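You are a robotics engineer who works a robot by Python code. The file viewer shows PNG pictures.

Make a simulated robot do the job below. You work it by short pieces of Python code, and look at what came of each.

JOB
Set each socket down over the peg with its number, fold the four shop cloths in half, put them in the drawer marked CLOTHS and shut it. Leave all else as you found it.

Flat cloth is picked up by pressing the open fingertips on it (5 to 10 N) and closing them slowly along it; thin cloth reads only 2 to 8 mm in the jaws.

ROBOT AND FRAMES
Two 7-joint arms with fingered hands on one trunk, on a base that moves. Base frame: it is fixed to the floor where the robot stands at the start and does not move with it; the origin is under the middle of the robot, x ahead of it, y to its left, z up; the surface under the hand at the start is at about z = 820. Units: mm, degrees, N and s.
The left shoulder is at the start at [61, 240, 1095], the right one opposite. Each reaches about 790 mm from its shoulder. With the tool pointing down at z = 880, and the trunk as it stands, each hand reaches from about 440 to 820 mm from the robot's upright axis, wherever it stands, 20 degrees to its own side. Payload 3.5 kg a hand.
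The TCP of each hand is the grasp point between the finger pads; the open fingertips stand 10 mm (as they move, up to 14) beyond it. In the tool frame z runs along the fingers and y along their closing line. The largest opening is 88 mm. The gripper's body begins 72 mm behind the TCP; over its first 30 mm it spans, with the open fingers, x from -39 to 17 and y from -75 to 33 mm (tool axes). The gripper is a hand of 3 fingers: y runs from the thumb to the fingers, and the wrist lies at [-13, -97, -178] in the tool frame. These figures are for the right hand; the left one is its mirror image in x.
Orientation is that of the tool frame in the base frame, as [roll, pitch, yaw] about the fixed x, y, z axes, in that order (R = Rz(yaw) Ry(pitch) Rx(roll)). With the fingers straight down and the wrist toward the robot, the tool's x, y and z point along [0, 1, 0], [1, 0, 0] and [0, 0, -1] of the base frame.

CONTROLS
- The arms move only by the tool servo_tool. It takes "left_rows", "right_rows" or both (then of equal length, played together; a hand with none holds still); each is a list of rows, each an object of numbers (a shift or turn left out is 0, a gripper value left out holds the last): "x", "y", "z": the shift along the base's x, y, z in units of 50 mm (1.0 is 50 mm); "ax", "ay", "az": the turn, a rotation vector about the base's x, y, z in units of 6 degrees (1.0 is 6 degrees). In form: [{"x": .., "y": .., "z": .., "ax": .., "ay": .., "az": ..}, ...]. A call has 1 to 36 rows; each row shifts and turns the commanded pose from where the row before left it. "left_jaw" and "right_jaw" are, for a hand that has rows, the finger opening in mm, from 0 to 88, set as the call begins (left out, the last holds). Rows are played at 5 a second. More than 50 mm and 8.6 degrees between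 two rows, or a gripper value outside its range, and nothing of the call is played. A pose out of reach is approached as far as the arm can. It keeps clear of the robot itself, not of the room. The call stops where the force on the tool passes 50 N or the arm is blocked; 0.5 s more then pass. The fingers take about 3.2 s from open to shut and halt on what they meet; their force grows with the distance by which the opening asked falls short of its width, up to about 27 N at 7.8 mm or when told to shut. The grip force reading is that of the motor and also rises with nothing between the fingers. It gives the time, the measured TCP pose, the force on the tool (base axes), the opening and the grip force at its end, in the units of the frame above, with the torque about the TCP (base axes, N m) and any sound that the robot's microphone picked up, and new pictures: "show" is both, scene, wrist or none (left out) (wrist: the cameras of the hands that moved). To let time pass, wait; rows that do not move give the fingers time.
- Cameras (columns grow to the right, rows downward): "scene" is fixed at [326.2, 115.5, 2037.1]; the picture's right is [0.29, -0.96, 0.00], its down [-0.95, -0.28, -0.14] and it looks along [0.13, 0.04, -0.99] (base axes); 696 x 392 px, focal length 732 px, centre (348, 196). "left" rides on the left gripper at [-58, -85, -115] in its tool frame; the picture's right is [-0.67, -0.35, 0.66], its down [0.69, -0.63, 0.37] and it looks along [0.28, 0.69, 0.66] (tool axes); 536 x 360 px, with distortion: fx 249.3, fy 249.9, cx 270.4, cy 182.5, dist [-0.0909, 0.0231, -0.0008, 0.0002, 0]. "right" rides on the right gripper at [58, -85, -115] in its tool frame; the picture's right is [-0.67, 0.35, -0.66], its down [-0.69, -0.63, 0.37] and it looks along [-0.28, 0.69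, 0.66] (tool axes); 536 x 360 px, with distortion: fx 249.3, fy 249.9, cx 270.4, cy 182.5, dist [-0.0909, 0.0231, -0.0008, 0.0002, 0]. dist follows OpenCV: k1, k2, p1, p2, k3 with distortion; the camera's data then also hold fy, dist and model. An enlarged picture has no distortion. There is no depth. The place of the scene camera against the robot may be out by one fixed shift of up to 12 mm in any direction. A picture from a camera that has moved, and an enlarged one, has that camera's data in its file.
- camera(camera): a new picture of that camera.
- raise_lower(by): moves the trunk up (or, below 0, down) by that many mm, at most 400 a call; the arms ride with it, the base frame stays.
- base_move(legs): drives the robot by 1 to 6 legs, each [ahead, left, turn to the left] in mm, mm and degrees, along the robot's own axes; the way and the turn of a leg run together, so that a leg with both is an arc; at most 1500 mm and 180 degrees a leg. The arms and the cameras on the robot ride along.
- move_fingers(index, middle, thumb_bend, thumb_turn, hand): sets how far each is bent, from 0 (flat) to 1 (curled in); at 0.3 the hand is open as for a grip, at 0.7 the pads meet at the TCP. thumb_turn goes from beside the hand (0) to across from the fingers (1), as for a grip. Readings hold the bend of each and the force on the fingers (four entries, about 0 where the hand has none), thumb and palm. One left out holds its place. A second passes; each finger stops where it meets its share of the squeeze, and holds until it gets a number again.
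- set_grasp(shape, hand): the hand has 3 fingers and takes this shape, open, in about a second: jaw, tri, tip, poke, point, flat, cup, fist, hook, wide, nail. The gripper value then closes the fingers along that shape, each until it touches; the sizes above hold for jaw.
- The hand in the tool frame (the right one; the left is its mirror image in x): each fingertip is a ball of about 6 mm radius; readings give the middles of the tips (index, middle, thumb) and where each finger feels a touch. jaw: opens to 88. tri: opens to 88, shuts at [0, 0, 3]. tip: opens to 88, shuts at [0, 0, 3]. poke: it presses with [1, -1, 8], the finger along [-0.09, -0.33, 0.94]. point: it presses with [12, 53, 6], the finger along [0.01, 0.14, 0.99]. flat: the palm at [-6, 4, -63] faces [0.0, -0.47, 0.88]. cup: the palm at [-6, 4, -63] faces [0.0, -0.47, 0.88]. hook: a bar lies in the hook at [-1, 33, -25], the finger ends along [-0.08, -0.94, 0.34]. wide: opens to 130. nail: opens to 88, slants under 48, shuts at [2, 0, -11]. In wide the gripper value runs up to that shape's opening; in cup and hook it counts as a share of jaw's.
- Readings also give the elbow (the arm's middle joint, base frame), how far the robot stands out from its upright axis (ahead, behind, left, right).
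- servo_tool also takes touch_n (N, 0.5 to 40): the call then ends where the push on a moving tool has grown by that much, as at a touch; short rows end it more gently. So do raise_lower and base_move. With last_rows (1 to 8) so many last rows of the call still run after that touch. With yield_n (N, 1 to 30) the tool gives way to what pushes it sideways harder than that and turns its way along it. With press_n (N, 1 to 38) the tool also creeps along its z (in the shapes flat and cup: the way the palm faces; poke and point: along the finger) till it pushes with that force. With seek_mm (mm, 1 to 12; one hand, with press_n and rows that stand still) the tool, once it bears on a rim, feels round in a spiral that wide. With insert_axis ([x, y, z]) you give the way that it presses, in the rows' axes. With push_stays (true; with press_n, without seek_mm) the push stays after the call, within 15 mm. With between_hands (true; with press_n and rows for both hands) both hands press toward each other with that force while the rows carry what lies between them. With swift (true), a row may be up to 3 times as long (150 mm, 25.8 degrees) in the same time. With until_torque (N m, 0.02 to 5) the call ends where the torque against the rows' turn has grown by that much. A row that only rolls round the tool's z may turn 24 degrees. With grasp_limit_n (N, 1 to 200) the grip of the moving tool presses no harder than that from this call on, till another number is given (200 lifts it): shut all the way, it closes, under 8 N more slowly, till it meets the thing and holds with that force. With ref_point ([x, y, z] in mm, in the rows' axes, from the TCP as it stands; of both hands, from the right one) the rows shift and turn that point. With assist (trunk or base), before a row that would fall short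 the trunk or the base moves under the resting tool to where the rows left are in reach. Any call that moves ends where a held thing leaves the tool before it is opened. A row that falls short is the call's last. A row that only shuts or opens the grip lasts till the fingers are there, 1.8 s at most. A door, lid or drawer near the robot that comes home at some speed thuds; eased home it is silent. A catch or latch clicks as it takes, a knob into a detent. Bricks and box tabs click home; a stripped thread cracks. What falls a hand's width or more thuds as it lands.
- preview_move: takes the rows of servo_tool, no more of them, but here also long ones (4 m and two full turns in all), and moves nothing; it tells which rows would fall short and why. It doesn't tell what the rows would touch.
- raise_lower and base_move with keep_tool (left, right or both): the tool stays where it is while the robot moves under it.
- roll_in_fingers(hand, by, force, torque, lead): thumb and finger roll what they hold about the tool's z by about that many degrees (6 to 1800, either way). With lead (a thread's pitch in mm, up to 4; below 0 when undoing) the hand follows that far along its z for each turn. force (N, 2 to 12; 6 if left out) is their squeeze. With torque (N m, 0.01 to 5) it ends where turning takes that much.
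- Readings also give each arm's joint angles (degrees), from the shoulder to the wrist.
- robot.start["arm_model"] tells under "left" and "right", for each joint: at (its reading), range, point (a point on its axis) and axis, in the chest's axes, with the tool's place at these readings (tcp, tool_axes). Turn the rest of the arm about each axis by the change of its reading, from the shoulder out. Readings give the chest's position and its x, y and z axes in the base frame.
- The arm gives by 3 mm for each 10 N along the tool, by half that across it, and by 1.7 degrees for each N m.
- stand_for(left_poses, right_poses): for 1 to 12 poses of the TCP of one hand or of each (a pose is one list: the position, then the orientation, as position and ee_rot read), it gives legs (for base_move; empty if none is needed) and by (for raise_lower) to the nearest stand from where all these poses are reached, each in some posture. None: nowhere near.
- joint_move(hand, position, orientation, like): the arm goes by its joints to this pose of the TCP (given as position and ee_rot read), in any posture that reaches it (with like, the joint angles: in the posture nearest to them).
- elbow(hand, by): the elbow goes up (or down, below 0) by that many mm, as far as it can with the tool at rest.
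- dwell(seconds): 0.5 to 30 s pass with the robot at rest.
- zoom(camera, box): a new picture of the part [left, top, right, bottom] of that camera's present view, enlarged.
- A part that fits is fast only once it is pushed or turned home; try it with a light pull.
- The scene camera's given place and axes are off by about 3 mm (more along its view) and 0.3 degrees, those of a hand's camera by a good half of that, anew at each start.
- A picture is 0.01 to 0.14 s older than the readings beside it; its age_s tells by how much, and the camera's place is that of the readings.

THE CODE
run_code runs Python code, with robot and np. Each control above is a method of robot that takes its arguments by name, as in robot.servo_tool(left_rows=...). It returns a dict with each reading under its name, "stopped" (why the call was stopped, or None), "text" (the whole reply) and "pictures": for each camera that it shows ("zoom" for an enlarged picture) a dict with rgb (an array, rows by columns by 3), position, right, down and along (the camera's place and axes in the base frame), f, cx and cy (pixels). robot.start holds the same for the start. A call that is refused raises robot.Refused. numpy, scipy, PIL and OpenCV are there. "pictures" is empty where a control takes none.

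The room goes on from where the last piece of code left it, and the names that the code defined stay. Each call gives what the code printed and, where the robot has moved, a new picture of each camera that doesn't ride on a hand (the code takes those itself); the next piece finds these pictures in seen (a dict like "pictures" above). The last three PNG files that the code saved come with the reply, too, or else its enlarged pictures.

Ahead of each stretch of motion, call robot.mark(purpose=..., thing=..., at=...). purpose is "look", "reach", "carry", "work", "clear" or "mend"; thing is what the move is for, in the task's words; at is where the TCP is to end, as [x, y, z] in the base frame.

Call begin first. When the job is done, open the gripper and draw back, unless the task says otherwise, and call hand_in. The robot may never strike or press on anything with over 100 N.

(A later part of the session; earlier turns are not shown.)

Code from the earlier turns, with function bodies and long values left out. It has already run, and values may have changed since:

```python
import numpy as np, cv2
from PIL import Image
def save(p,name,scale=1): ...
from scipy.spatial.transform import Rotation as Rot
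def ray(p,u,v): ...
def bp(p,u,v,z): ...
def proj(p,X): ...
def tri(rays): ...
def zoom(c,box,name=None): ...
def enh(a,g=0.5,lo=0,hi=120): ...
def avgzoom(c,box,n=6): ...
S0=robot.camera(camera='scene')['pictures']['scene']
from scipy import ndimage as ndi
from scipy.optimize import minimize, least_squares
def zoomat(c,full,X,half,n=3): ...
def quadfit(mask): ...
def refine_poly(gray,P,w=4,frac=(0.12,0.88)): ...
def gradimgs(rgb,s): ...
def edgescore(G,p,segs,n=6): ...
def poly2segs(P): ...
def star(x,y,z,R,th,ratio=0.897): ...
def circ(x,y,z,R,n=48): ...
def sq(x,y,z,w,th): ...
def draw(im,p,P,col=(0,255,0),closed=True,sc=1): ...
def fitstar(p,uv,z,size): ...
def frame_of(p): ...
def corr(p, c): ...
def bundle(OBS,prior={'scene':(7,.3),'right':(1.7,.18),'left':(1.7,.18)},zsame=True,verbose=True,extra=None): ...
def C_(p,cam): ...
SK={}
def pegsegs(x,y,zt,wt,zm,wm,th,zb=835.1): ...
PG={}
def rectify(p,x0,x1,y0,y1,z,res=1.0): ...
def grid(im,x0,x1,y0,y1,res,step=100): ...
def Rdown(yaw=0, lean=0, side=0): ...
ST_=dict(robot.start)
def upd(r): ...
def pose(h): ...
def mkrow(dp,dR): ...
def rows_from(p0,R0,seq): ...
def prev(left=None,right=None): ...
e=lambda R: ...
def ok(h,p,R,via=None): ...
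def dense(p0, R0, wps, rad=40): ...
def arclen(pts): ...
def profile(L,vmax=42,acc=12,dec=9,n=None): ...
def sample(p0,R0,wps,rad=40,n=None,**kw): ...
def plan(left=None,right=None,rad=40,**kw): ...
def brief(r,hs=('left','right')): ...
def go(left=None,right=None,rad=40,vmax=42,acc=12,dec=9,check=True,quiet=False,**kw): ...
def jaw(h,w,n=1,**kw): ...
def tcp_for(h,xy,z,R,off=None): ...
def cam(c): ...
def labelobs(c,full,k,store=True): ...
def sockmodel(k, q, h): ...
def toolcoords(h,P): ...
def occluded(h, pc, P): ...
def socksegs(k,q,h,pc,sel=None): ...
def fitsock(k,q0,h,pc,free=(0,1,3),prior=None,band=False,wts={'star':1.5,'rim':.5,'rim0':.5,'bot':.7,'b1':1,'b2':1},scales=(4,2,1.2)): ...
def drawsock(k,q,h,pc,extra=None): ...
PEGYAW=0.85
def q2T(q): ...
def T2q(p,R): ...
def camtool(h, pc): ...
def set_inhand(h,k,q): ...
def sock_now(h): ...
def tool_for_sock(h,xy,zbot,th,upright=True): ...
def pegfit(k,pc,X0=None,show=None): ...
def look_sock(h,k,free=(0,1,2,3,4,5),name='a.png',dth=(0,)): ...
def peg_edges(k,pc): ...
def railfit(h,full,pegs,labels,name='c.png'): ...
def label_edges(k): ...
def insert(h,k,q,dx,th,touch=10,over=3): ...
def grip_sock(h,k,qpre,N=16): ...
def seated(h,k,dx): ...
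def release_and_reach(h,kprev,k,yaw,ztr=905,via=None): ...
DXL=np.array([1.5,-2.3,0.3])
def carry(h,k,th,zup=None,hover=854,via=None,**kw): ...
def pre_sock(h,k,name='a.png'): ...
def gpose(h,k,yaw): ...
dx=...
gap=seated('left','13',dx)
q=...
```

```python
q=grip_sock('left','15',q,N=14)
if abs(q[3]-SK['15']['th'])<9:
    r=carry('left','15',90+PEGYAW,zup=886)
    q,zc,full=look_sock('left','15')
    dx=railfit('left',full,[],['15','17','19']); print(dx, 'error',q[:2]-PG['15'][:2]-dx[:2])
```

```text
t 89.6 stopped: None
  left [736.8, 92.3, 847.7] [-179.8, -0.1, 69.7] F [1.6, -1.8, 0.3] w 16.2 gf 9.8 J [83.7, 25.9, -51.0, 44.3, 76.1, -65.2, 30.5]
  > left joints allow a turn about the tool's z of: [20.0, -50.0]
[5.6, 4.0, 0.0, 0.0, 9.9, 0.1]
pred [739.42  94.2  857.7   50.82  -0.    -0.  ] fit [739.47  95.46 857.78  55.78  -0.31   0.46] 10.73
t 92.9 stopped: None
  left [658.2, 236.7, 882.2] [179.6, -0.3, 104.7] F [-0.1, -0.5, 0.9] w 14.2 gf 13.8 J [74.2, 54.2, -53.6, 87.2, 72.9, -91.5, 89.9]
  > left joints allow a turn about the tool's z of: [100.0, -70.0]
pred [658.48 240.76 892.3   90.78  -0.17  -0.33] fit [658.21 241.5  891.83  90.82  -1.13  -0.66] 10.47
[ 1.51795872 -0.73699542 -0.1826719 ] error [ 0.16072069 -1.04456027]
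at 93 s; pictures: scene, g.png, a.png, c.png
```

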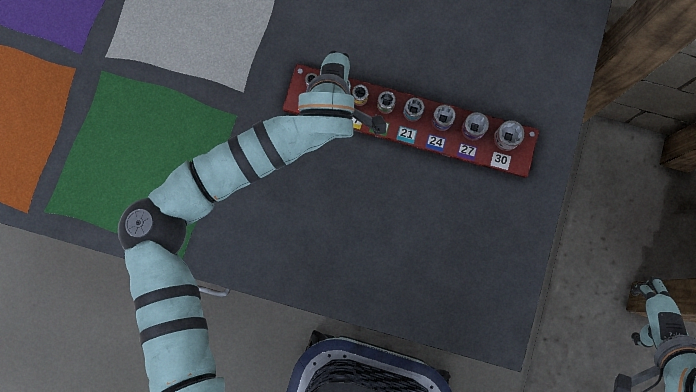

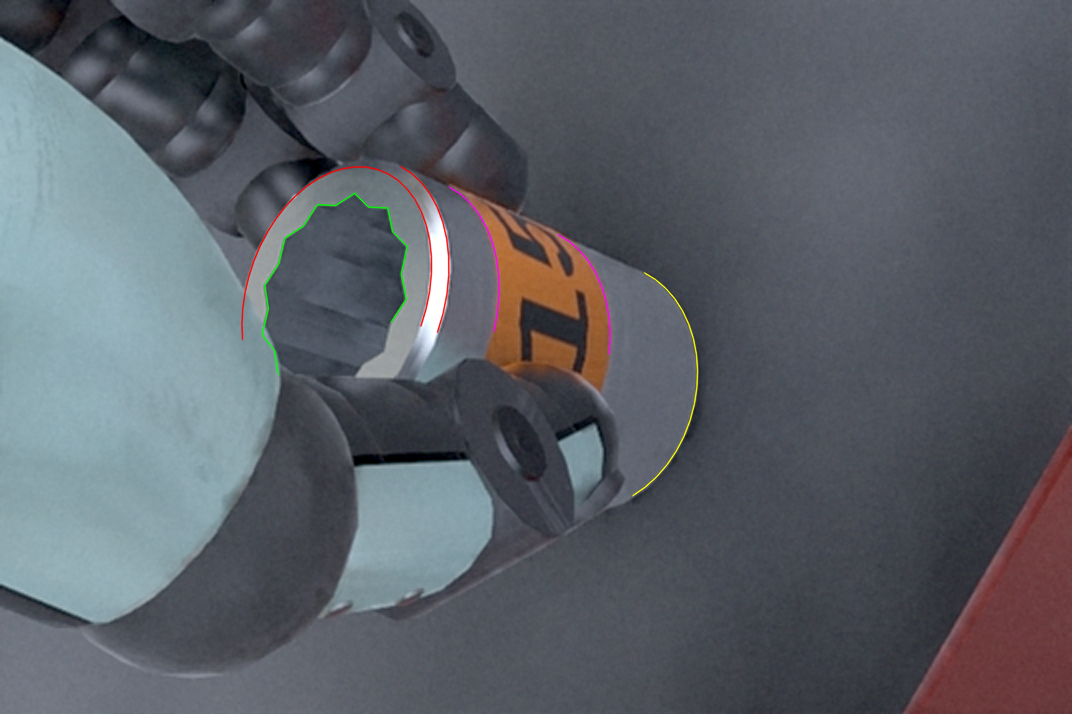

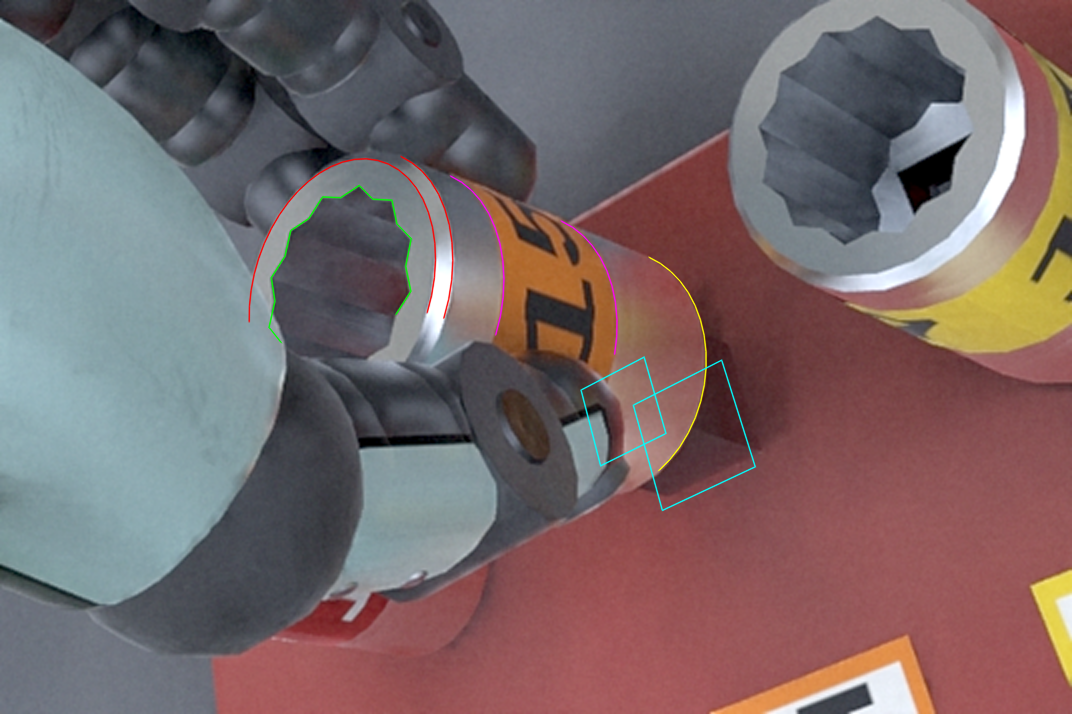

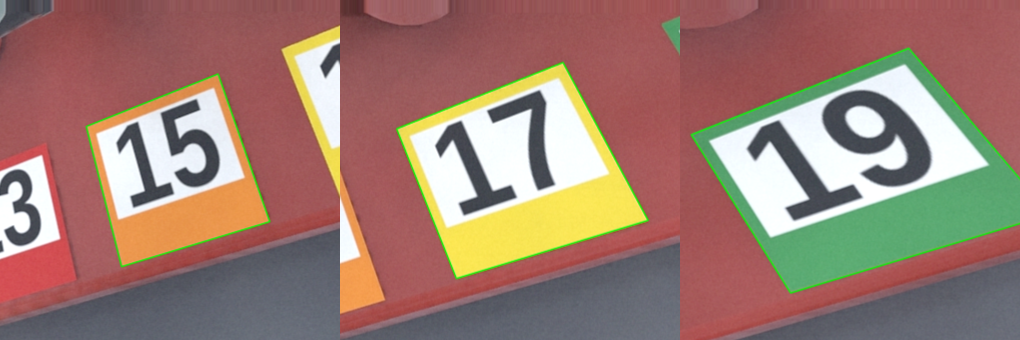

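```python
r=insert('left','15',q,dx,90+PEGYAW,over=2.5)
gap=seated('left','15',dx)
print(r['chest position'],r['chest axes'],r['stands out'],r['trunk travel left (down, up)'],r['robot x, y, heading'])
pr=cam('right'); save(pr,'b.png',2)
pl=cam('left'); save(pl,'c.png',2)
```

```text
t 94.6 stopped: None
  left [658.3, 238.4, 861.2] [180.0, -1.9, 104.7] F [2.1, 0.7, 2.9] w 14.2 gf 13.9 J [73.0, 52.8, -54.8, 85.7, 70.8, -90.6, 89.4]
  > left joints allow a turn about the tool's z of: [100.0, -90.0]
socket [658.44 242.95 870.94  90.83   0.31   0.14] bottom over rail -1.97
pred [658.44 242.95 870.94  90.83   0.31   0.14] fit [658.38 242.73 871.25  90.88   1.19  -0.92] 10.14
bottom over rail -1.67 [0.33 0.19]
[36.4, -0.3, 1094.4] [[0.9779, 0.0, -0.2092], [0.0, 1.0, 0.0003], [0.2092, -0.0003, 0.9779]] [700.0, 230.0, 480.0, 590.0] [-175.0, 279.0] [-1.9, -3.0, 0.3]
at 95 s; pictures: scene, a.png, b.png, c.png
```

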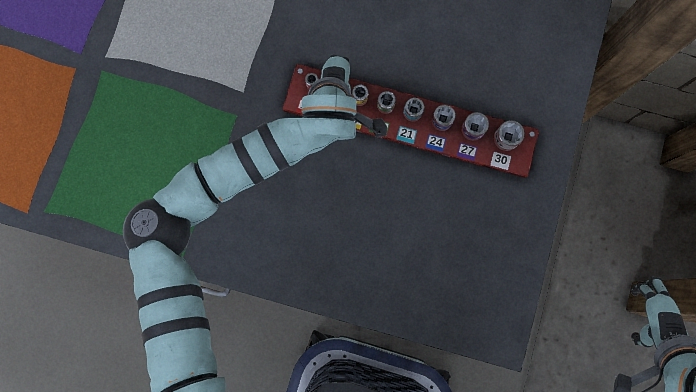

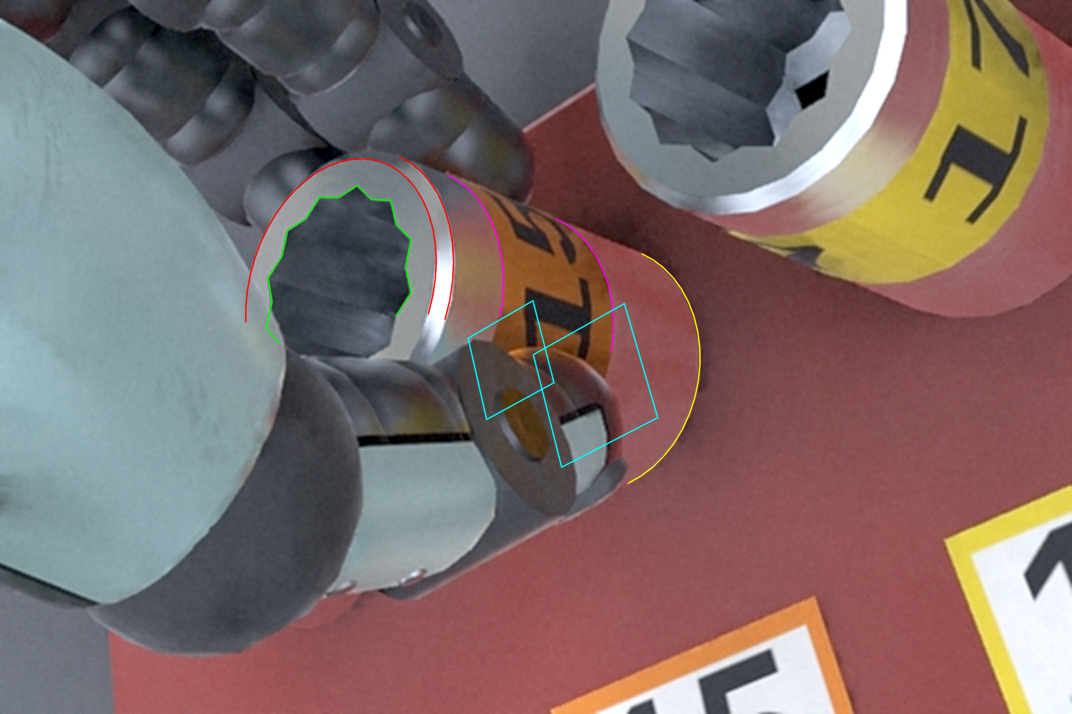

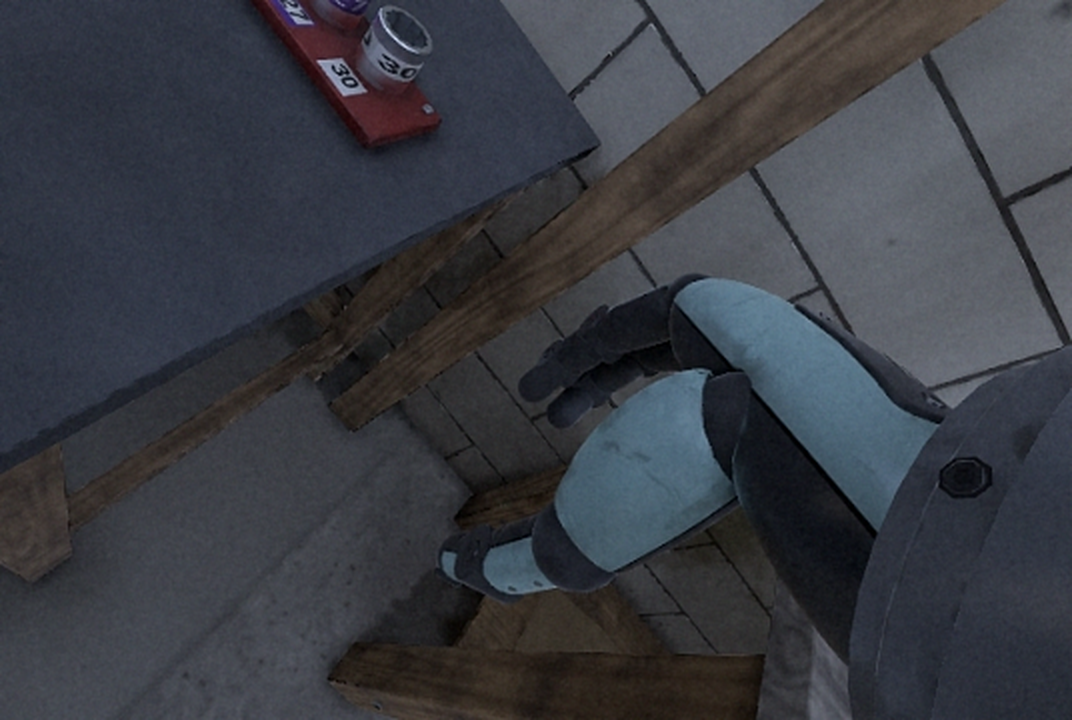

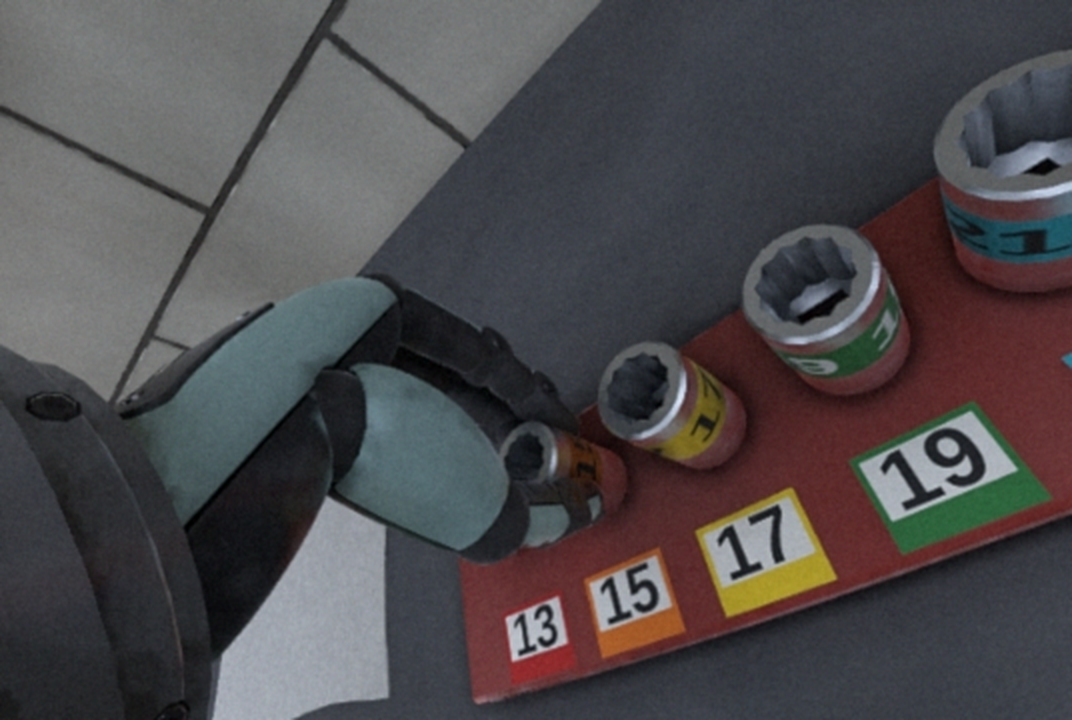

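```python
e=lambda R:[float(v) for v in R.as_euler('xyz',degrees=True)]
def sf(L=None,R=None):
    kw={}
    if L: kw['left_poses']=[list(map(float,p))+e(r) for p,r in L]
    if R: kw['right_poses']=[list(map(float,p))+e(r) for p,r in R]
    try: return robot.stand_for(**kw)['text'].replace('\n',' ')
    except robot.Refused as ex: return str(ex)
for x in (700,760,800,830,860,900):
    print(x,sf([((x,105,830),Rdown(-10))],[((x,-105,830),Rdown(10))]))
for x in (400,360,320,280,240):
    print(x,sf([((x,105,830),Rdown(-30))],[((x,-105,830),Rdown(30))]))
print(prev(left=[((658,238,900),Rdown(0)),((860,240,830),Rdown(0))]))
print(prev(left=[((658,238,900),Rdown(0)),((800,240,830),Rdown(0))]))
Sc=C_(S0,'scene')
for z in (150,300,500): print(z,bp(Sc,370,343,z).round(),bp(Sc,315,333,z).round(),bp(Sc,447,372,z).round())
a=avgzoom('scene',[270,300,470,392],2); Image.fromarray(enh(a['rgb'],.6,0,200)).resize((1392,784)).save('a.png')
a=avgzoom('scene',[140,250,250,312],2); Image.fromarray(enh(a['rgb'],.7,0,200)).save('b.png')
```

```text
700 legs: [] by: -100.0
760 legs: [[75.0, 150.0, 0.0]] by: -100.0
800 legs: [[75.0, 75.0, 0.0], [0.0, 0.0, -15.0]] by: -100.0
830 legs: None by: None
860 legs: None by: None
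900 legs: None by: None
400 legs: [] by: 0.0
360 legs: [] by: 100.0
320 legs: [] by: 100.0
280 legs: [] by: 100.0
240 legs: [] by: 100.0
left hand would fall short: row 2 (row 2: the arm is stretched; short by 86.0 mm and 0.0 degrees; no clear posture reaches the last pose from here; it does with the base 100.0 mm ahead and 0.0 to the left and the trunk moved by -150.0; with assist the robot looks for a place from which the rows are in reach)
left fingertips at the last pose, as now bent (base frame): [[871.0, 234.0, 826.0], [872.0, 250.0, 826.0], [845.0, 239.0, 827.0]]
left hand would fall short: row 2 (row 2: the arm is stretched; short by 26.0 mm and 0.0 degrees; the last pose is in reach with the trunk moved by -150.0 mm; with assist the robot looks for a place from which the rows are in reach)
left fingertips at the last pose, as now bent (base frame): [[811.0, 234.0, 826.0], [812.0, 250.0, 826.0], [785.0, 239.0, 827.0]]
150 [237.  41. 150.] [221. 182. 150.] [ 224. -166.  150.]
300 [244.  47. 300.] [229. 177. 300.] [ 232. -143.  300.]
500 [254.  55. 500.] [241. 170. 500.] [ 243. -113.  500.]
at 95 s; pictures: scene, a.png, b.png
```

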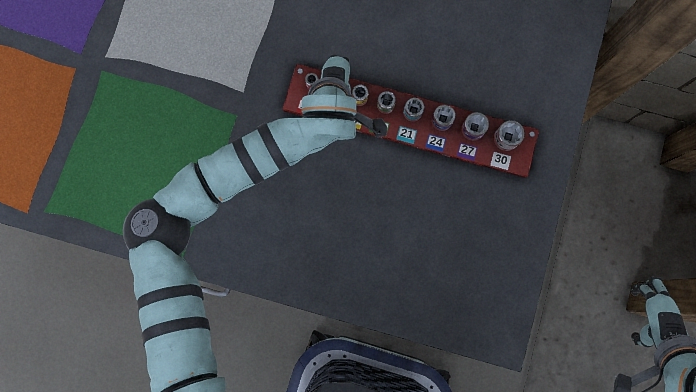

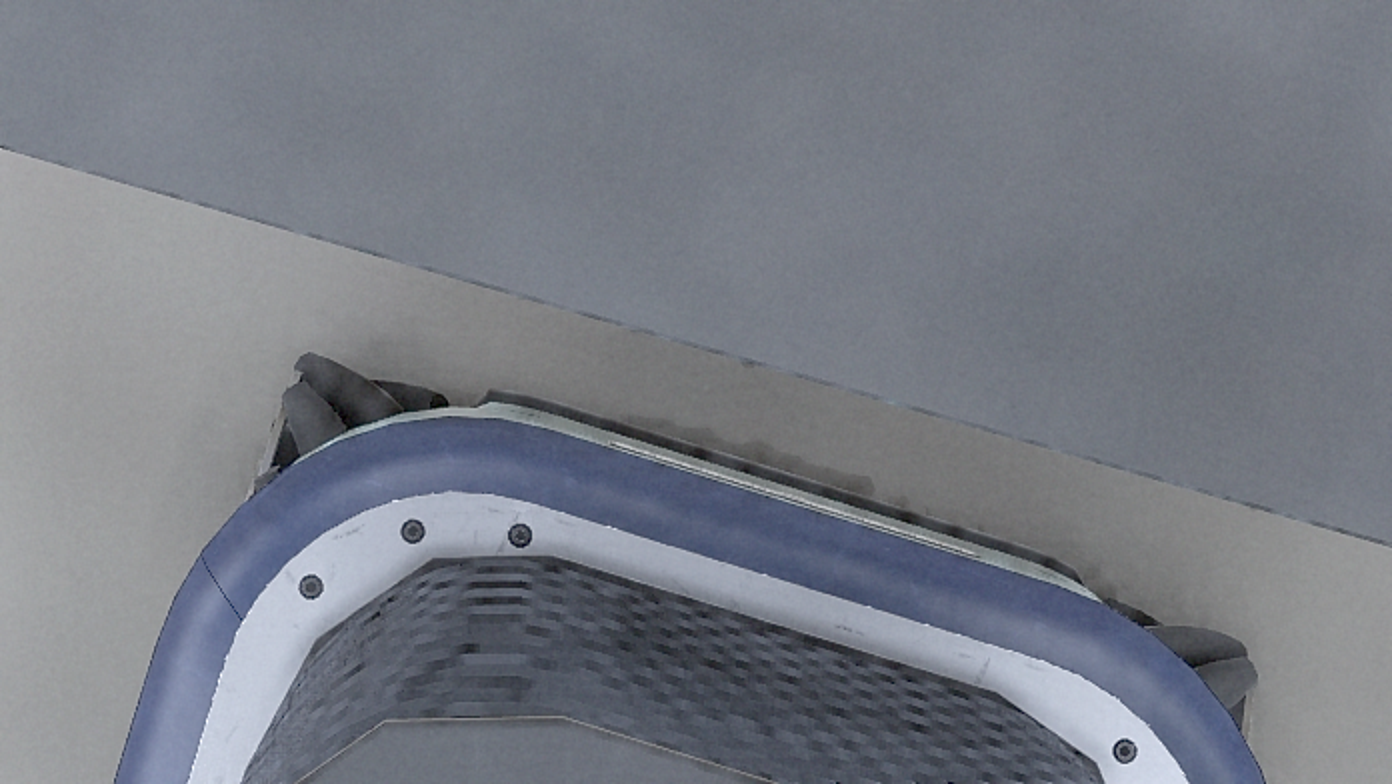

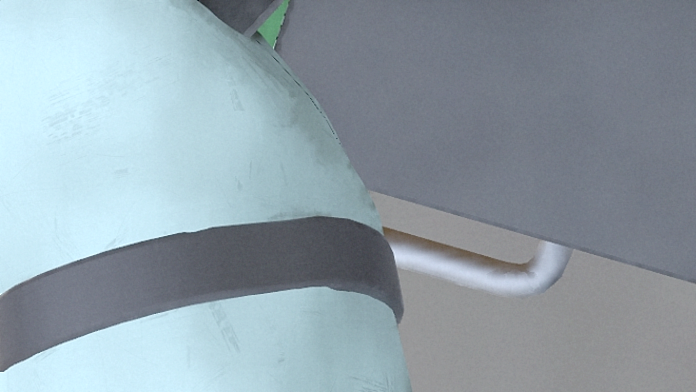

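```python
def hsvmask(rgb,col):
    hsv=cv2.cvtColor(cv2.GaussianBlur(rgb,(0,0),0.8),cv2.COLOR_RGB2HSV); H,S,V=[hsv[...,i].astype(int) for i in range(3)]
    if col=='green': return (H>50)&(H<80)&(S>70)
    if col=='orange': return (H>3)&(H<20)&(S>70)&(V>60)
    if col=='purple': return (H>118)&(H<145)&(S>75)&(V>50)
    if col=='white': return (S<35)&(V>105)
im=rectify(C_(S0,'scene'),280,900,370,960,821.5,1)
for col in('green','white','orange','purple'):
    m=hsvmask(im,col); l,n=ndi.label(m); m=l==np.argmax(np.bincount(l.ravel())[1:])+1
    rr,cc_=np.nonzero(m); X=900-rr; Y=960-cc_
    print(col,[ (int(X[i]),int(Y[i])) for i in (np.argmax(X+Y),np.argmax(X-Y),np.argmax(-X-Y),np.argmax(-X+Y))])
for xa,xb in((665,440),(690,465),(640,415)):
  for yw in(0,15):
    for lean in(0,20):
        L=[((658,238,930),Rdown(0)),((xa,100,930),Rdown(-yw)),((xa,100,828),Rdown(-yw)),(((xa+xb)/2,100,930),Rdown(-yw,lean/2)),((xb,100,835),Rdown(-yw,lean))]
        R=[((429,-290,960),Rdown(0)),((xa,-105,930),Rdown(yw)),((xa,-105,828),Rdown(yw)),(((xa+xb)/2,-105,930),Rdown(yw,lean/2)),((xb,-105,835),Rdown(yw,lean))]
        print(xa,xb,yw,lean,[l[:130] for l in prev(left=L,right=R).split('\n') if 'fingertips' not in l])
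```

```text
green [(580, 644), (572, 398), (312, 408), (322, 657)]
white [(713, 647), (787, 397), (614, 398), (606, 648)]
orange [(575, 830), (571, 690), (311, 683), (316, 734)]
purple [(652, 857), (703, 682), (599, 689), (607, 843)]
665 440 0 0 ['every row is in reach']
665 440 0 20 ['right hand would fall short: row 5 (row 5: joint 5 at its end (1 is at the shoulder); short by 86.0 mm and 6.0 degrees; another po']
665 440 15 0 ['every row is in reach']
665 440 15 20 ['right hand would fall short: row 5 (row 5: joint 5 at its end (1 is at the shoulder); short by 108.0 mm and 8.0 degrees; another p']
690 465 0 0 ['every row is in reach']
690 465 0 20 ['right hand would fall short: row 5 (row 5: joint 3, 5 at its end (1 is at the shoulder); short by 75.0 mm and 5.0 degrees; another']
690 465 15 0 ['every row is in reach']
690 465 15 20 ['right hand would fall short: row 5 (row 5: joint 5 at its end (1 is at the shoulder); short by 99.0 mm and 6.0 degrees; another po']
640 415 0 0 ['every row is in reach']
640 415 0 20 ['right hand would fall short: row 5 (row 5: joint 3, 5 at its end (1 is at the shoulder); short by 87.0 mm and 6.0 degrees; another']
640 415 15 0 ['right hand would fall short: row 5 (row 5: joint 5 at its end (1 is at the shoulder); short by 11.0 mm and 0.0 degrees; another po']
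640 415 15 20 ['right hand would fall short: row 5 (row 5: joint 5 at its end (1 is at the shoulder); short by 116.0 mm and 8.0 degrees; another p']
at 95 s; pictures: scene
```

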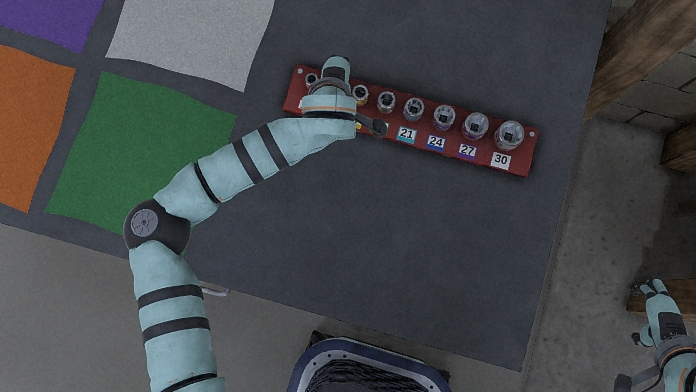

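```python
AM=robot.start['arm_model']
def chest(st=None):
    st=st or ST_; A=np.array(st['chest axes']).T; U,_,Vt=np.linalg.svd(A); return np.array(st['chest position']),U@Vt
def fk(h,J,ch=None,links=False):
    m=AM[h]; Rm=np.eye(3); t=np.zeros(3); pts=[]
    for i in range(7):
        a=np.array(m['axis'][i]); a=a/np.linalg.norm(a); p=np.array(m['point'][i])
        pts.append(Rm@p+t)
        Ri=Rot.from_rotvec(a*np.radians(J[i]-m['at'][i])).as_matrix()
        t=t+Rm@(p-Ri@p); Rm=Rm@Ri
    c,A=ch or chest()
    P=A@(Rm@np.array(m['tcp'])+t)+c; Rt=Rot.from_matrix(A@Rm@np.array(m['tool_axes']).T)
    if links: return P,Rt,np.array([A@p+c for p in pts])
    return P,Rt
def ik(h,P,R,J0,ch=None,w=0.05):
    rg=np.array(AM[h]['range']); J0=np.array(J0,float)
    def f(J):
        p,r=fk(h,J,ch); return np.concatenate([p-P,np.degrees((r*R.inv()).as_rotvec())*3,w*(J-J0)])
    s=least_squares(f,np.clip(J0,rg[:,0]+1.1,rg[:,1]-1.1),bounds=(rg[:,0]+1,rg[:,1]-1)); return s.x,np.linalg.norm(s.fun[:6])
for h in('left','right'):
    P,Rt,Lk=fk(h,ST_[h+'_joint angles'],links=True); print(h,P.round(1),ST_[h+'_position'],Rt.as_euler('xyz',degrees=True).round(1),ST_[h+'_elbow'],Lk[3].round())
Pt=np.array([600,-105,990.]); Rt=Rdown(8)
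for J0 in ([60,50,-45,90,70,-80,55],[20,60,-10,100,80,-70,40],[90,50,-70,90,50,-80,60]):
    J,er=ik('right',Pt,Rt,J0); print(J.round(),round(er,2))
    Ja=np.array(ST_['right_joint angles'])
    for u in np.linspace(0,1,6):
        P,_,Lk=fk('right',Ja+(J-Ja)*u,links=True); print('   ',P.round(),Lk[3].round(),Lk[5].round())
```

```text
left [656.3 236.6 863.4] [658.3, 238.4, 861.2] [179.9  -1.9 104.7] [337.0, 403.0, 1035.0] [ 339.  401. 1034.]
right [ 427.8 -292.6  962.3] [429.5, -290.9, 960.3] [179.7   0.1 100.3] [133.0, -520.0, 1196.0] [ 135. -522. 1195.]
[  85.   48.  -49.   98.   89. -105.   87.] 0.08
    [ 428. -293.  962.] [ 135. -522. 1195.] [ 334. -322. 1140.]
    [ 455. -131. 1052.] [ 197. -505. 1200.] [ 381. -289. 1155.]
    [ 532.  -78. 1189.] [ 255. -479. 1189.] [ 421. -246. 1165.]
    [ 636. -123. 1212.] [ 305. -447. 1163.] [ 454. -201. 1171.]
    [ 670. -145. 1101.] [ 344. -409. 1126.] [ 481. -161. 1173.]
    [ 600. -105.  990.] [ 368. -368. 1080.] [ 506. -131. 1168.]
[  78.   40.  -36.   98.   87. -117.   86.] 0.15
    [ 428. -293.  962.] [ 135. -522. 1195.] [ 334. -322. 1140.]
    [ 456. -117. 1061.] [ 205. -502. 1199.] [ 383. -281. 1157.]
    [ 525.  -61. 1213.] [ 269. -473. 1181.] [ 421. -230. 1168.]
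    [ 632. -115. 1238.] [ 321. -436. 1144.] [ 451. -182. 1175.]
    [ 669. -142. 1113.] [ 355. -393. 1093.] [ 477. -147. 1178.]
    [ 600. -105.  990.] [ 370. -347. 1034.] [ 506. -131. 1168.]
[ 97.  55. -67.  99.  92. -90.  87.] 0.06
    [ 428. -293.  962.] [ 135. -522. 1195.] [ 334. -322. 1140.]
    [ 453. -144. 1040.] [ 190. -507. 1202.] [ 379. -297. 1152.]
    [ 534.  -94. 1160.] [ 242. -484. 1199.] [ 420. -261. 1162.]
    [ 636. -128. 1180.] [ 290. -454. 1187.] [ 455. -219. 1167.]
    [ 666. -145. 1087.] [ 330. -418. 1166.] [ 483. -175. 1170.]
    [ 600. -105.  990.] [ 362. -378. 1138.] [ 506. -131. 1168.]
at 95 s; pictures: none, as the robot has not moved
```

```python
robot.mark(purpose='clear',thing='socket 15',at=[620,100,980])
jaw('left',34)
p0,Rc=pose('left')
r=go(left=[(p0+[0,0,65],Rc),((620,100,980),Rdown(-5))],left_jaw=45,rad=35)
robot.mark(purpose='reach',thing='green shop cloth',at=[550,420,830])
r=upd(robot.joint_move(hand='right',position=[620,-105,980],orientation=e(Rdown(5)),like=[80,47,-48,93,86,-98,80])); brief(r)
save(zoom('scene',[280,50,420,130]),'b.png')
r=upd(robot.base_move(legs=[[-115,528,0]])); brief(r); print(r['robot x, y, heading'],r['stands out'],{k:v for k,v in r['pictures']['scene'].items() if k!='rgb'})
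PL=cam('left');PR=cam('right')
Image.fromarray(np.hstack([PL['rgb'],PR['rgb']])).resize((1608,540),Image.LANCZOS).save('a.png')
```

```text
t 96.0 stopped: None
  left [657.7, 237.4, 860.3] [-179.8, -1.9, 104.7] F [0.9, -0.1, 1.3] w 33.7 gf 0.1 J [73.0, 52.7, -54.8, 85.6, 70.9, -90.6, 89.4]
  > left joints allow a turn about the tool's z of: [100.0, -90.0]
t 98.7 stopped: None
  left [620.5, 100.4, 980.0] [179.8, 0.0, 85.3] F [-0.9, 1.3, 0.5] w 43.2 gf 0.1 J [86.9, 46.4, -52.1, 93.5, 86.6, -102.6, 87.6]
  > left joints allow a turn about the tool's z of: [110.0, -90.0]
t 102.8 stopped: None
  left [620.6, 101.6, 979.8] [179.8, 0.0, 85.3] F [0.3, -0.1, 0.5] w 43.2 gf 0.0 J [86.7, 46.5, -52.1, 93.7, 86.6, -102.6, 87.7]
  right [620.7, -105.7, 979.9] [180.0, 0.0, 95.1] F [-0.3, 0.1, 1.0] w 53.8 gf 0.0 J [85.6, 46.5, -50.5, 93.8, 86.7, -103.3, 86.6]
t 106.3 stopped: None
  left [504.3, 634.2, 979.9] [179.8, 0.1, 85.6] F [0.3, -1.4, 0.0] w 43.2 gf 0.0 J [86.7, 46.6, -52.1, 93.8, 86.6, -102.6, 87.7]
  right [505.2, 426.5, 980.3] [-180.0, 0.0, 95.4] F [-0.4, -0.5, 0.9] w 53.8 gf 0.2 J [85.6, 46.6, -50.5, 93.9, 86.7, -103.3, 86.7]
[-116.4, 529.3, 0.0] [680.0, 250.0, 430.0, 430.0] {'position': array([ 326.2,  115.5, 2037.1]), 'right': array([ 0.2861, -0.9582,  0.    ]), 'down': array([-0.9489, -0.2834, -0.1387]), 'along': array([ 0.1329,  0.0397, -0.9903]), 'f': 731.5, 'cx': 348.0, 'cy': 196.0, 'age_s': 0.092}
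at 106 s; pictures: scene, b.png, a.png
```

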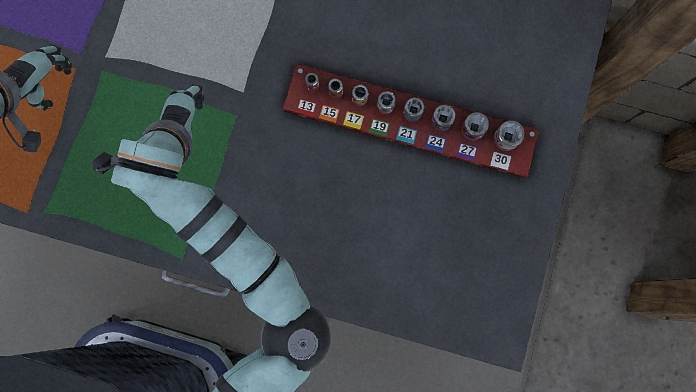

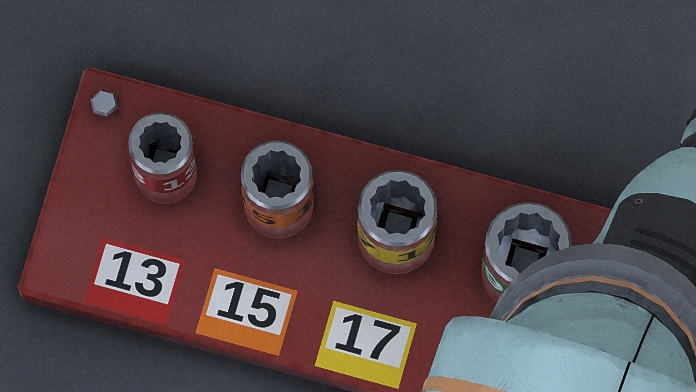

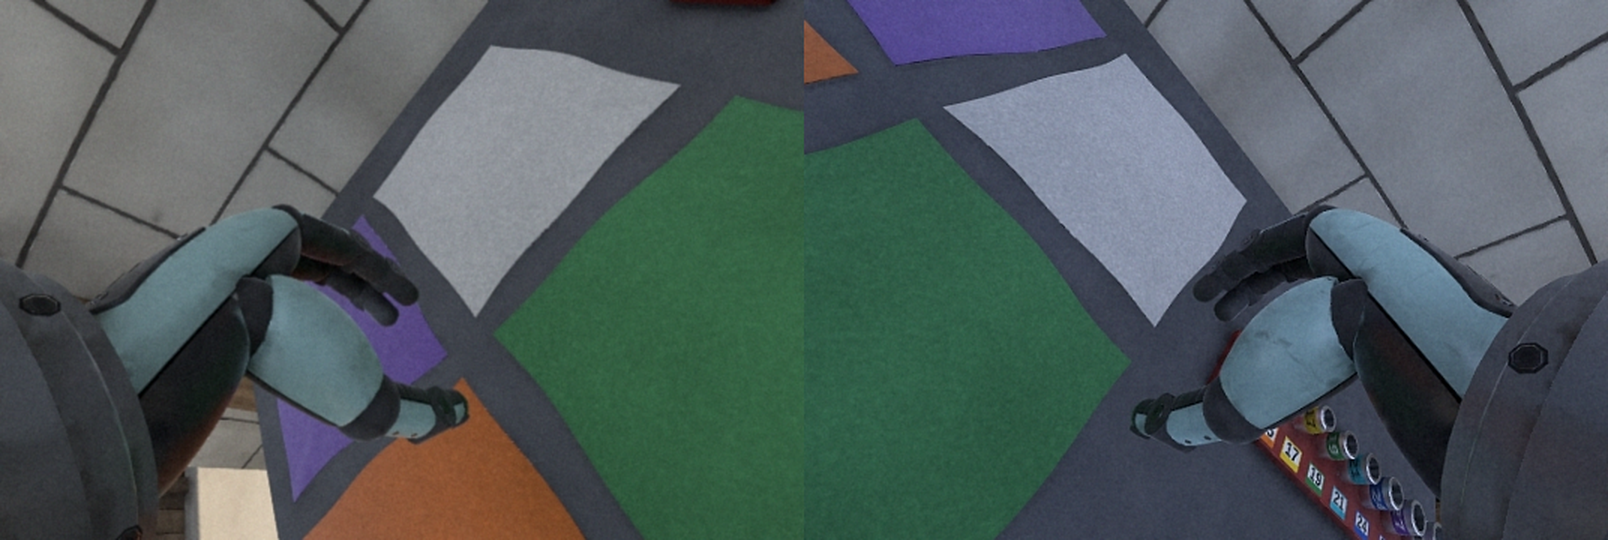

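```python
B=(250,1000,300,1100)
def rect3(pics,B=B,z=821.5,res=1.25,step=100):
    return np.hstack([grid(rectify(p,*B,z,res),*B,res,step) for p in pics])
Image.fromarray(rect3([PL,PR])).save('a.png')
def corners(p,col,z=821.5,B=B):
    im=rectify(p,*B,z,1); m=hsvmask(im,col); m=ndi.binary_opening(m,iterations=1); l,n=ndi.label(m)
    if n==0: return None
    m=l==np.argmax(np.bincount(l.ravel())[1:])+1
    rr,cc_=np.nonzero(m); X=B[1]-rr; Y=B[3]-cc_
    return [(int(X[i]),int(Y[i])) for i in (np.argmax(X+Y),np.argmax(X-Y),np.argmax(-X-Y),np.argmax(-X+Y))]
for col in('green','white','orange','purple'):
    print(col,'L',corners(PL,col),'R',corners(PR,col),'S',corners(C_(S0,'scene'),col))
save(avgzoom('left',[60,230,260,360],2),'b.png',2)
```

```text
green L [(581, 640), (572, 394), (528, 392), (415, 649)] R [(578, 642), (569, 399), (422, 398), (504, 641)] S [(580, 644), (572, 398), (314, 407), (322, 657)]
white L [(870, 648), (880, 400), (616, 394), (607, 645)] R [(1000, 576), (992, 469), (964, 455), (967, 576)] S [(713, 647), (787, 398), (615, 398), (607, 648)]
orange L [(563, 930), (572, 689), (434, 677), (562, 931)] R [(568, 729), (569, 690), (539, 687), (567, 730)] S [(575, 829), (571, 690), (311, 683), (316, 734)]
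purple L [(853, 803), (853, 803), (599, 688), (611, 741)] R [(863, 736), (860, 688), (598, 689), (605, 747)] S [(652, 857), (703, 683), (600, 689), (609, 844)]
at 106 s; pictures: a.png, b.png
```

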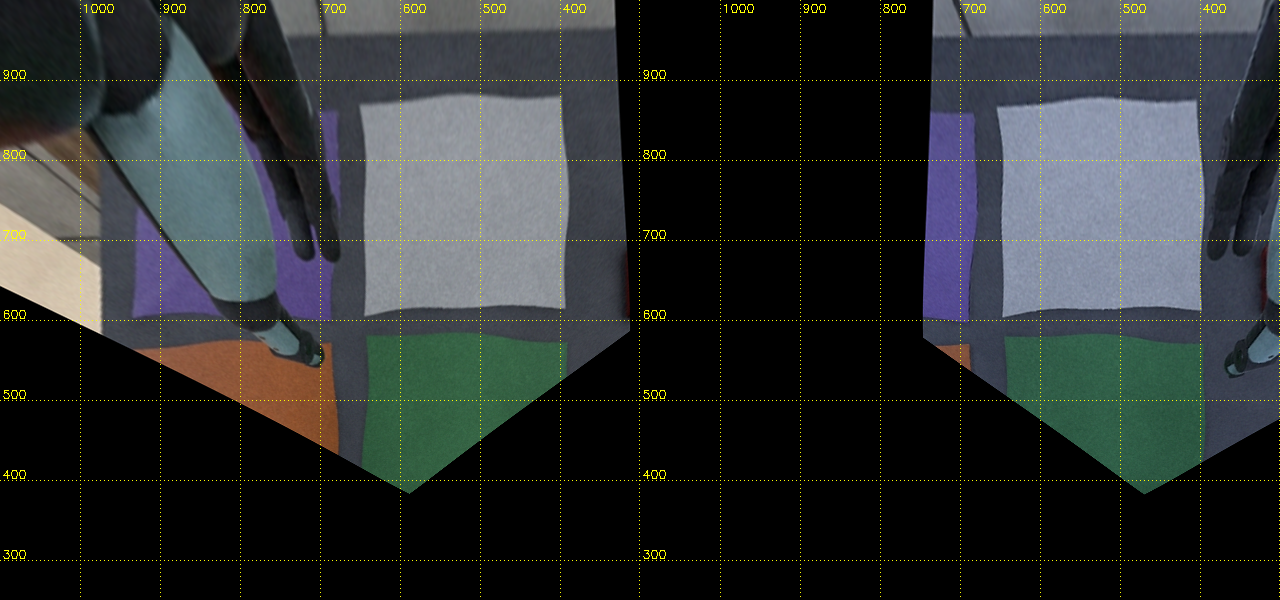

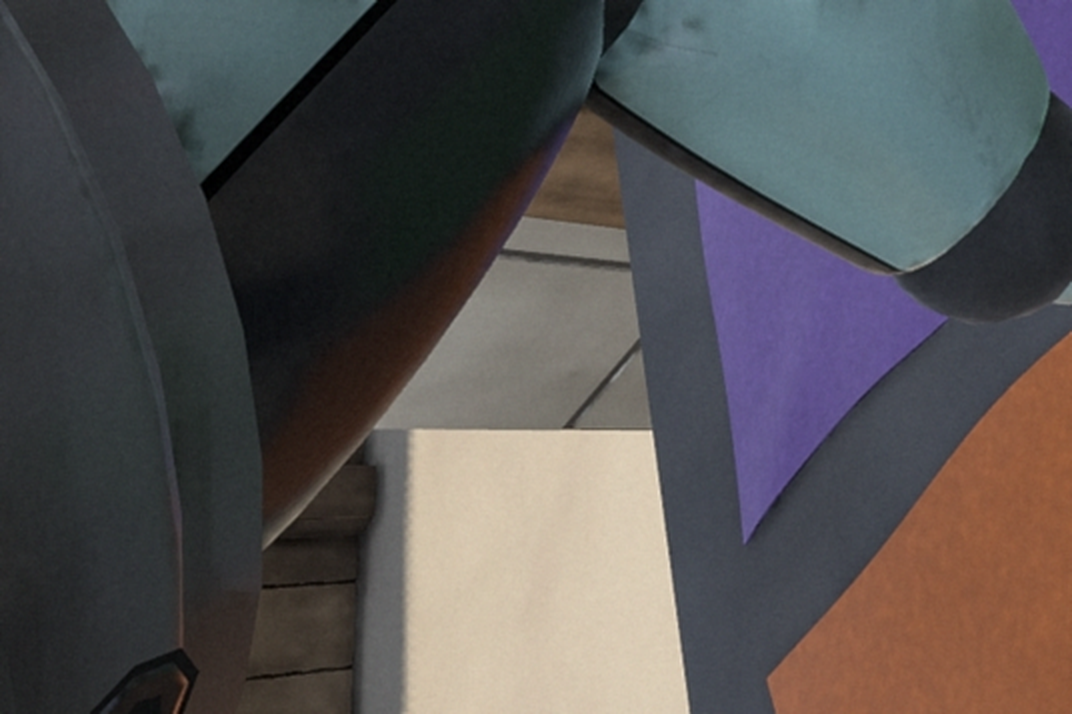

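```python
a=zoomat('right',PR,[575,420,822],45,3); b=zoomat('left',PL,[870,500,822],50,3)
Image.fromarray(np.hstack([enh(a['rgb'][:356],.8,0,200),enh(b['rgb'][:356],.8,0,220)])).resize((1608,534),Image.LANCZOS).save('a.png')
im=rectify(C_(S0,'scene'),290,620,370,690,821.5,.5); m=hsvmask(im,'green')
for y in (405,415,425,435,520,610,620,630,640):
    c=int((690-y)/.5); rr=np.nonzero(m[:,c])[0]; print(y,620-rr.min()*.5,620-rr.max()*.5)
for x in (320,340,450,530,550,565):
    r_=int((620-x)/.5); cc_=np.nonzero(m[r_])[0]; print('x',x,690-cc_.min()*.5,690-cc_.max()*.5)
```

```text
405 572.5 368.0
415 572.0 311.5
425 572.5 313.0
435 573.5 315.0
520 584.0 321.0
610 580.5 325.5
620 581.0 324.5
630 581.0 323.5
640 581.0 322.0
x 320 653.5 407.0
x 340 654.0 407.0
x 450 648.0 394.0
x 530 642.0 395.5
x 550 643.0 396.5
x 565 644.0 395.5
at 106 s; pictures: a.png
```

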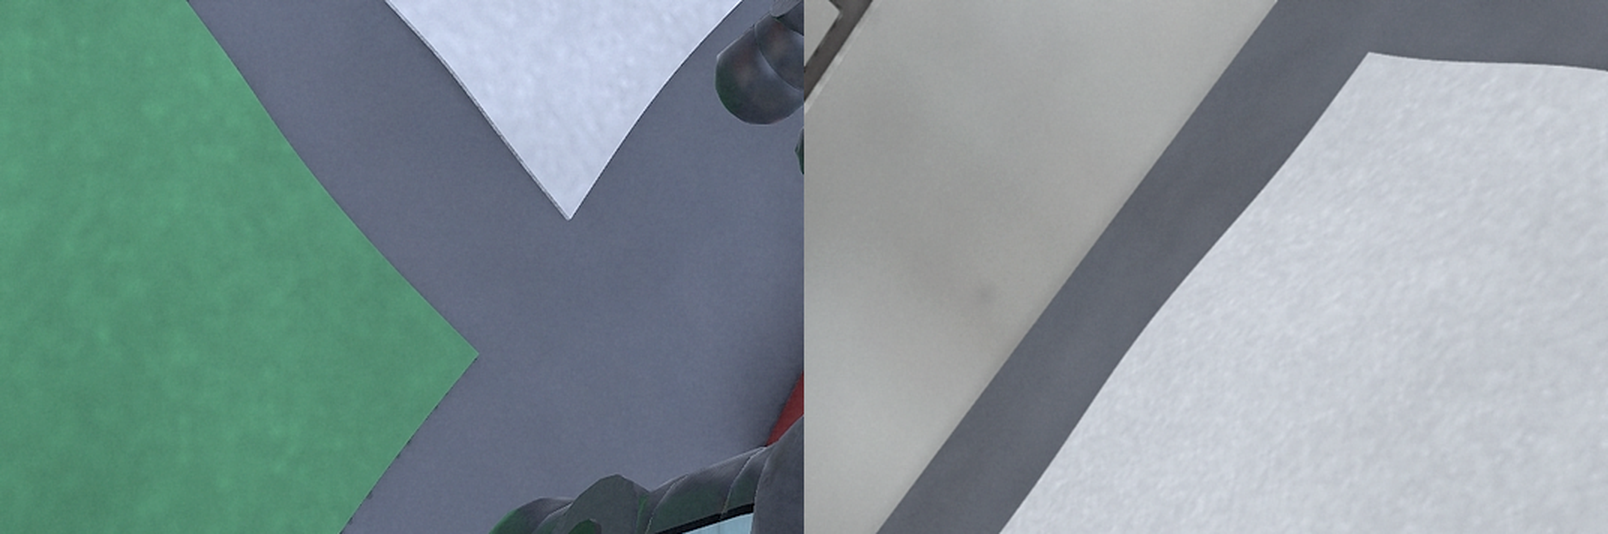

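```python
def still(n,hs=('left','right')): return {h+'_rows':[dict(x=0)]*n for h in hs}
def both(name='a.png',sc=1.5):
    a=cam('left');b=cam('right')
    Image.fromarray(enh(np.hstack([a['rgb'],b['rgb']]),.8,0,220)).resize((int(1072*sc),int(360*sc)),Image.LANCZOS).save(name); return a,b
pL=np.array([546,617,834.]);pR=np.array([536,422,834.]); RL=Rdown(-4);RR=Rdown(4)
robot.mark(purpose='reach',thing='green shop cloth, far corners',at=[541,520,831])
r=go(left=[(pL+[0,0,45],RL),(pL,RL)],right=[(pR+[0,0,45],RR),(pR,RR)],left_jaw=44,right_jaw=44,dec=7)
r=upd(robot.servo_tool(**still(5),press_n=7)); brief(r)
for h in('left','right'): print(r[h+'_fingertips'],r[h+'_finger forces'])
a,b=both()
```

```text
t 109.1 stopped: None
  left [546.4, 615.7, 834.3] [-179.9, 0.0, 86.2] F [0.7, -0.5, 2.5] w 43.9 gf 0.2 J [76.3, 34.8, -56.8, 77.3, 65.0, -82.7, 77.4]
  right [535.8, 422.0, 833.8] [179.9, -0.2, 94.2] F [-0.5, 0.3, 0.8] w 42.9 gf 0.1 J [72.8, 39.1, -54.6, 83.3, 65.0, -84.0, 77.9]
  > left joints allow a turn about the tool's z of: [80.0, -80.0]
  > right joints allow a turn about the tool's z of: [90.0, -90.0]
t 110.5 stopped: None
  left [546.1, 615.5, 831.8] [179.8, 0.1, 86.2] F [0.4, -2.1, 7.2] w 44.2 gf 0.0 J [76.0, 34.5, -56.9, 76.9, 64.2, -82.0, 77.3]
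  right [535.9, 422.0, 830.5] [179.8, -0.1, 94.2] F [0.1, -1.1, 6.1] w 43.9 gf 0.0 J [72.5, 38.7, -54.7, 82.6, 64.4, -83.3, 77.4]
  > left joints allow a turn about the tool's z of: [80.0, -70.0]
  > right joints allow a turn about the tool's z of: [90.0, -90.0]
[[-5.1, 28.8, 3.0], [8.5, 28.1, 3.2], [-1.1, -28.7, 1.6]] [0.0, 0.0, 0.0, 0.1, 0.0, 0.1]
[[4.6, 28.5, 3.7], [-8.9, 28.4, 3.2], [0.1, -28.3, 2.9]] [0.0, 0.1, 0.0, 0.0, 0.1, 0.1]
at 111 s; pictures: scene, a.png
```

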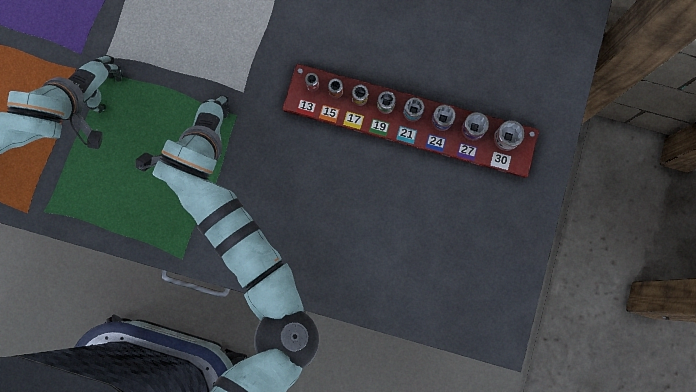

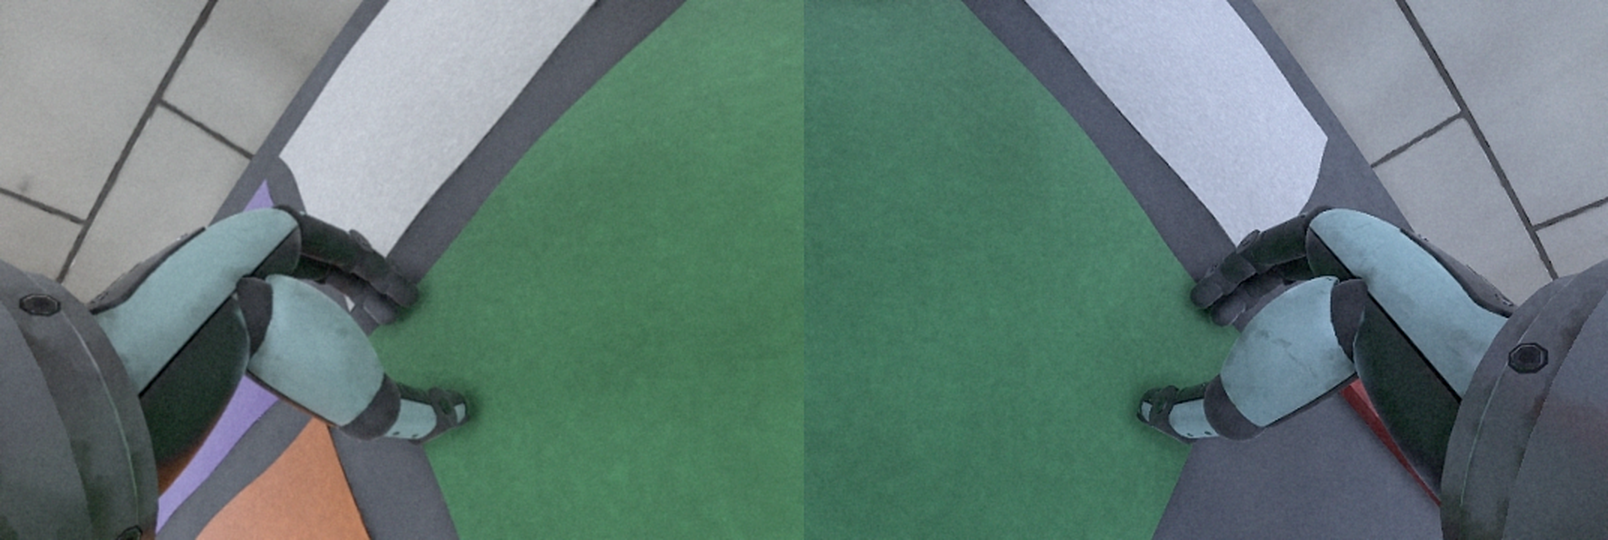

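```python
r=upd(robot.servo_tool(**still(12),press_n=7,left_jaw=0,right_jaw=0,grasp_limit_n=20)); brief(r)
for h in('left','right'): print(r[h+'_fingertips'],r[h+'_finger forces'])
a,b=both()
def tipzoom(name='b.png',half=60,dz=0):
    ims=[]
    for h in('left','right'):
        full=cam(h); p0,R=pose(h); z=zoomat(h,full,p0+[0,0,dz],half,2); ims.append(enh(z['rgb'][:356],.7,0,200))
    Image.fromarray(np.hstack(ims)).resize((1608,534),Image.LANCZOS).save(name)
tipzoom()
```

```text
t 115.1 stopped: None
  left [546.4, 614.2, 831.8] [179.9, 0.1, 86.0] F [1.2, -0.4, 6.9] w 7.9 gf 19.9 J [76.0, 34.4, -56.9, 76.8, 64.3, -82.0, 77.0]
  right [535.9, 422.1, 829.2] [179.7, -0.2, 94.3] F [0.1, 0.5, 6.4] w 10.6 gf 20.1 J [72.3, 38.7, -54.7, 82.7, 64.0, -83.1, 77.4]
  > left joints allow a turn about the tool's z of: [80.0, -70.0]
  > right joints allow a turn about the tool's z of: [90.0, -90.0]
[[-4.0, 10.5, 1.8], [10.4, 11.1, 2.7], [-0.9, 3.7, -2.3]] [0.0, 0.0, 0.0, 0.1, 0.0, 0.0]
[[6.3, 11.5, 2.0], [-8.3, 11.0, 2.1], [1.6, 2.0, -1.5]] [0.1, 0.0, 0.1, 0.1, 0.0, 0.0]
at 115 s; pictures: scene, a.png, b.png
```

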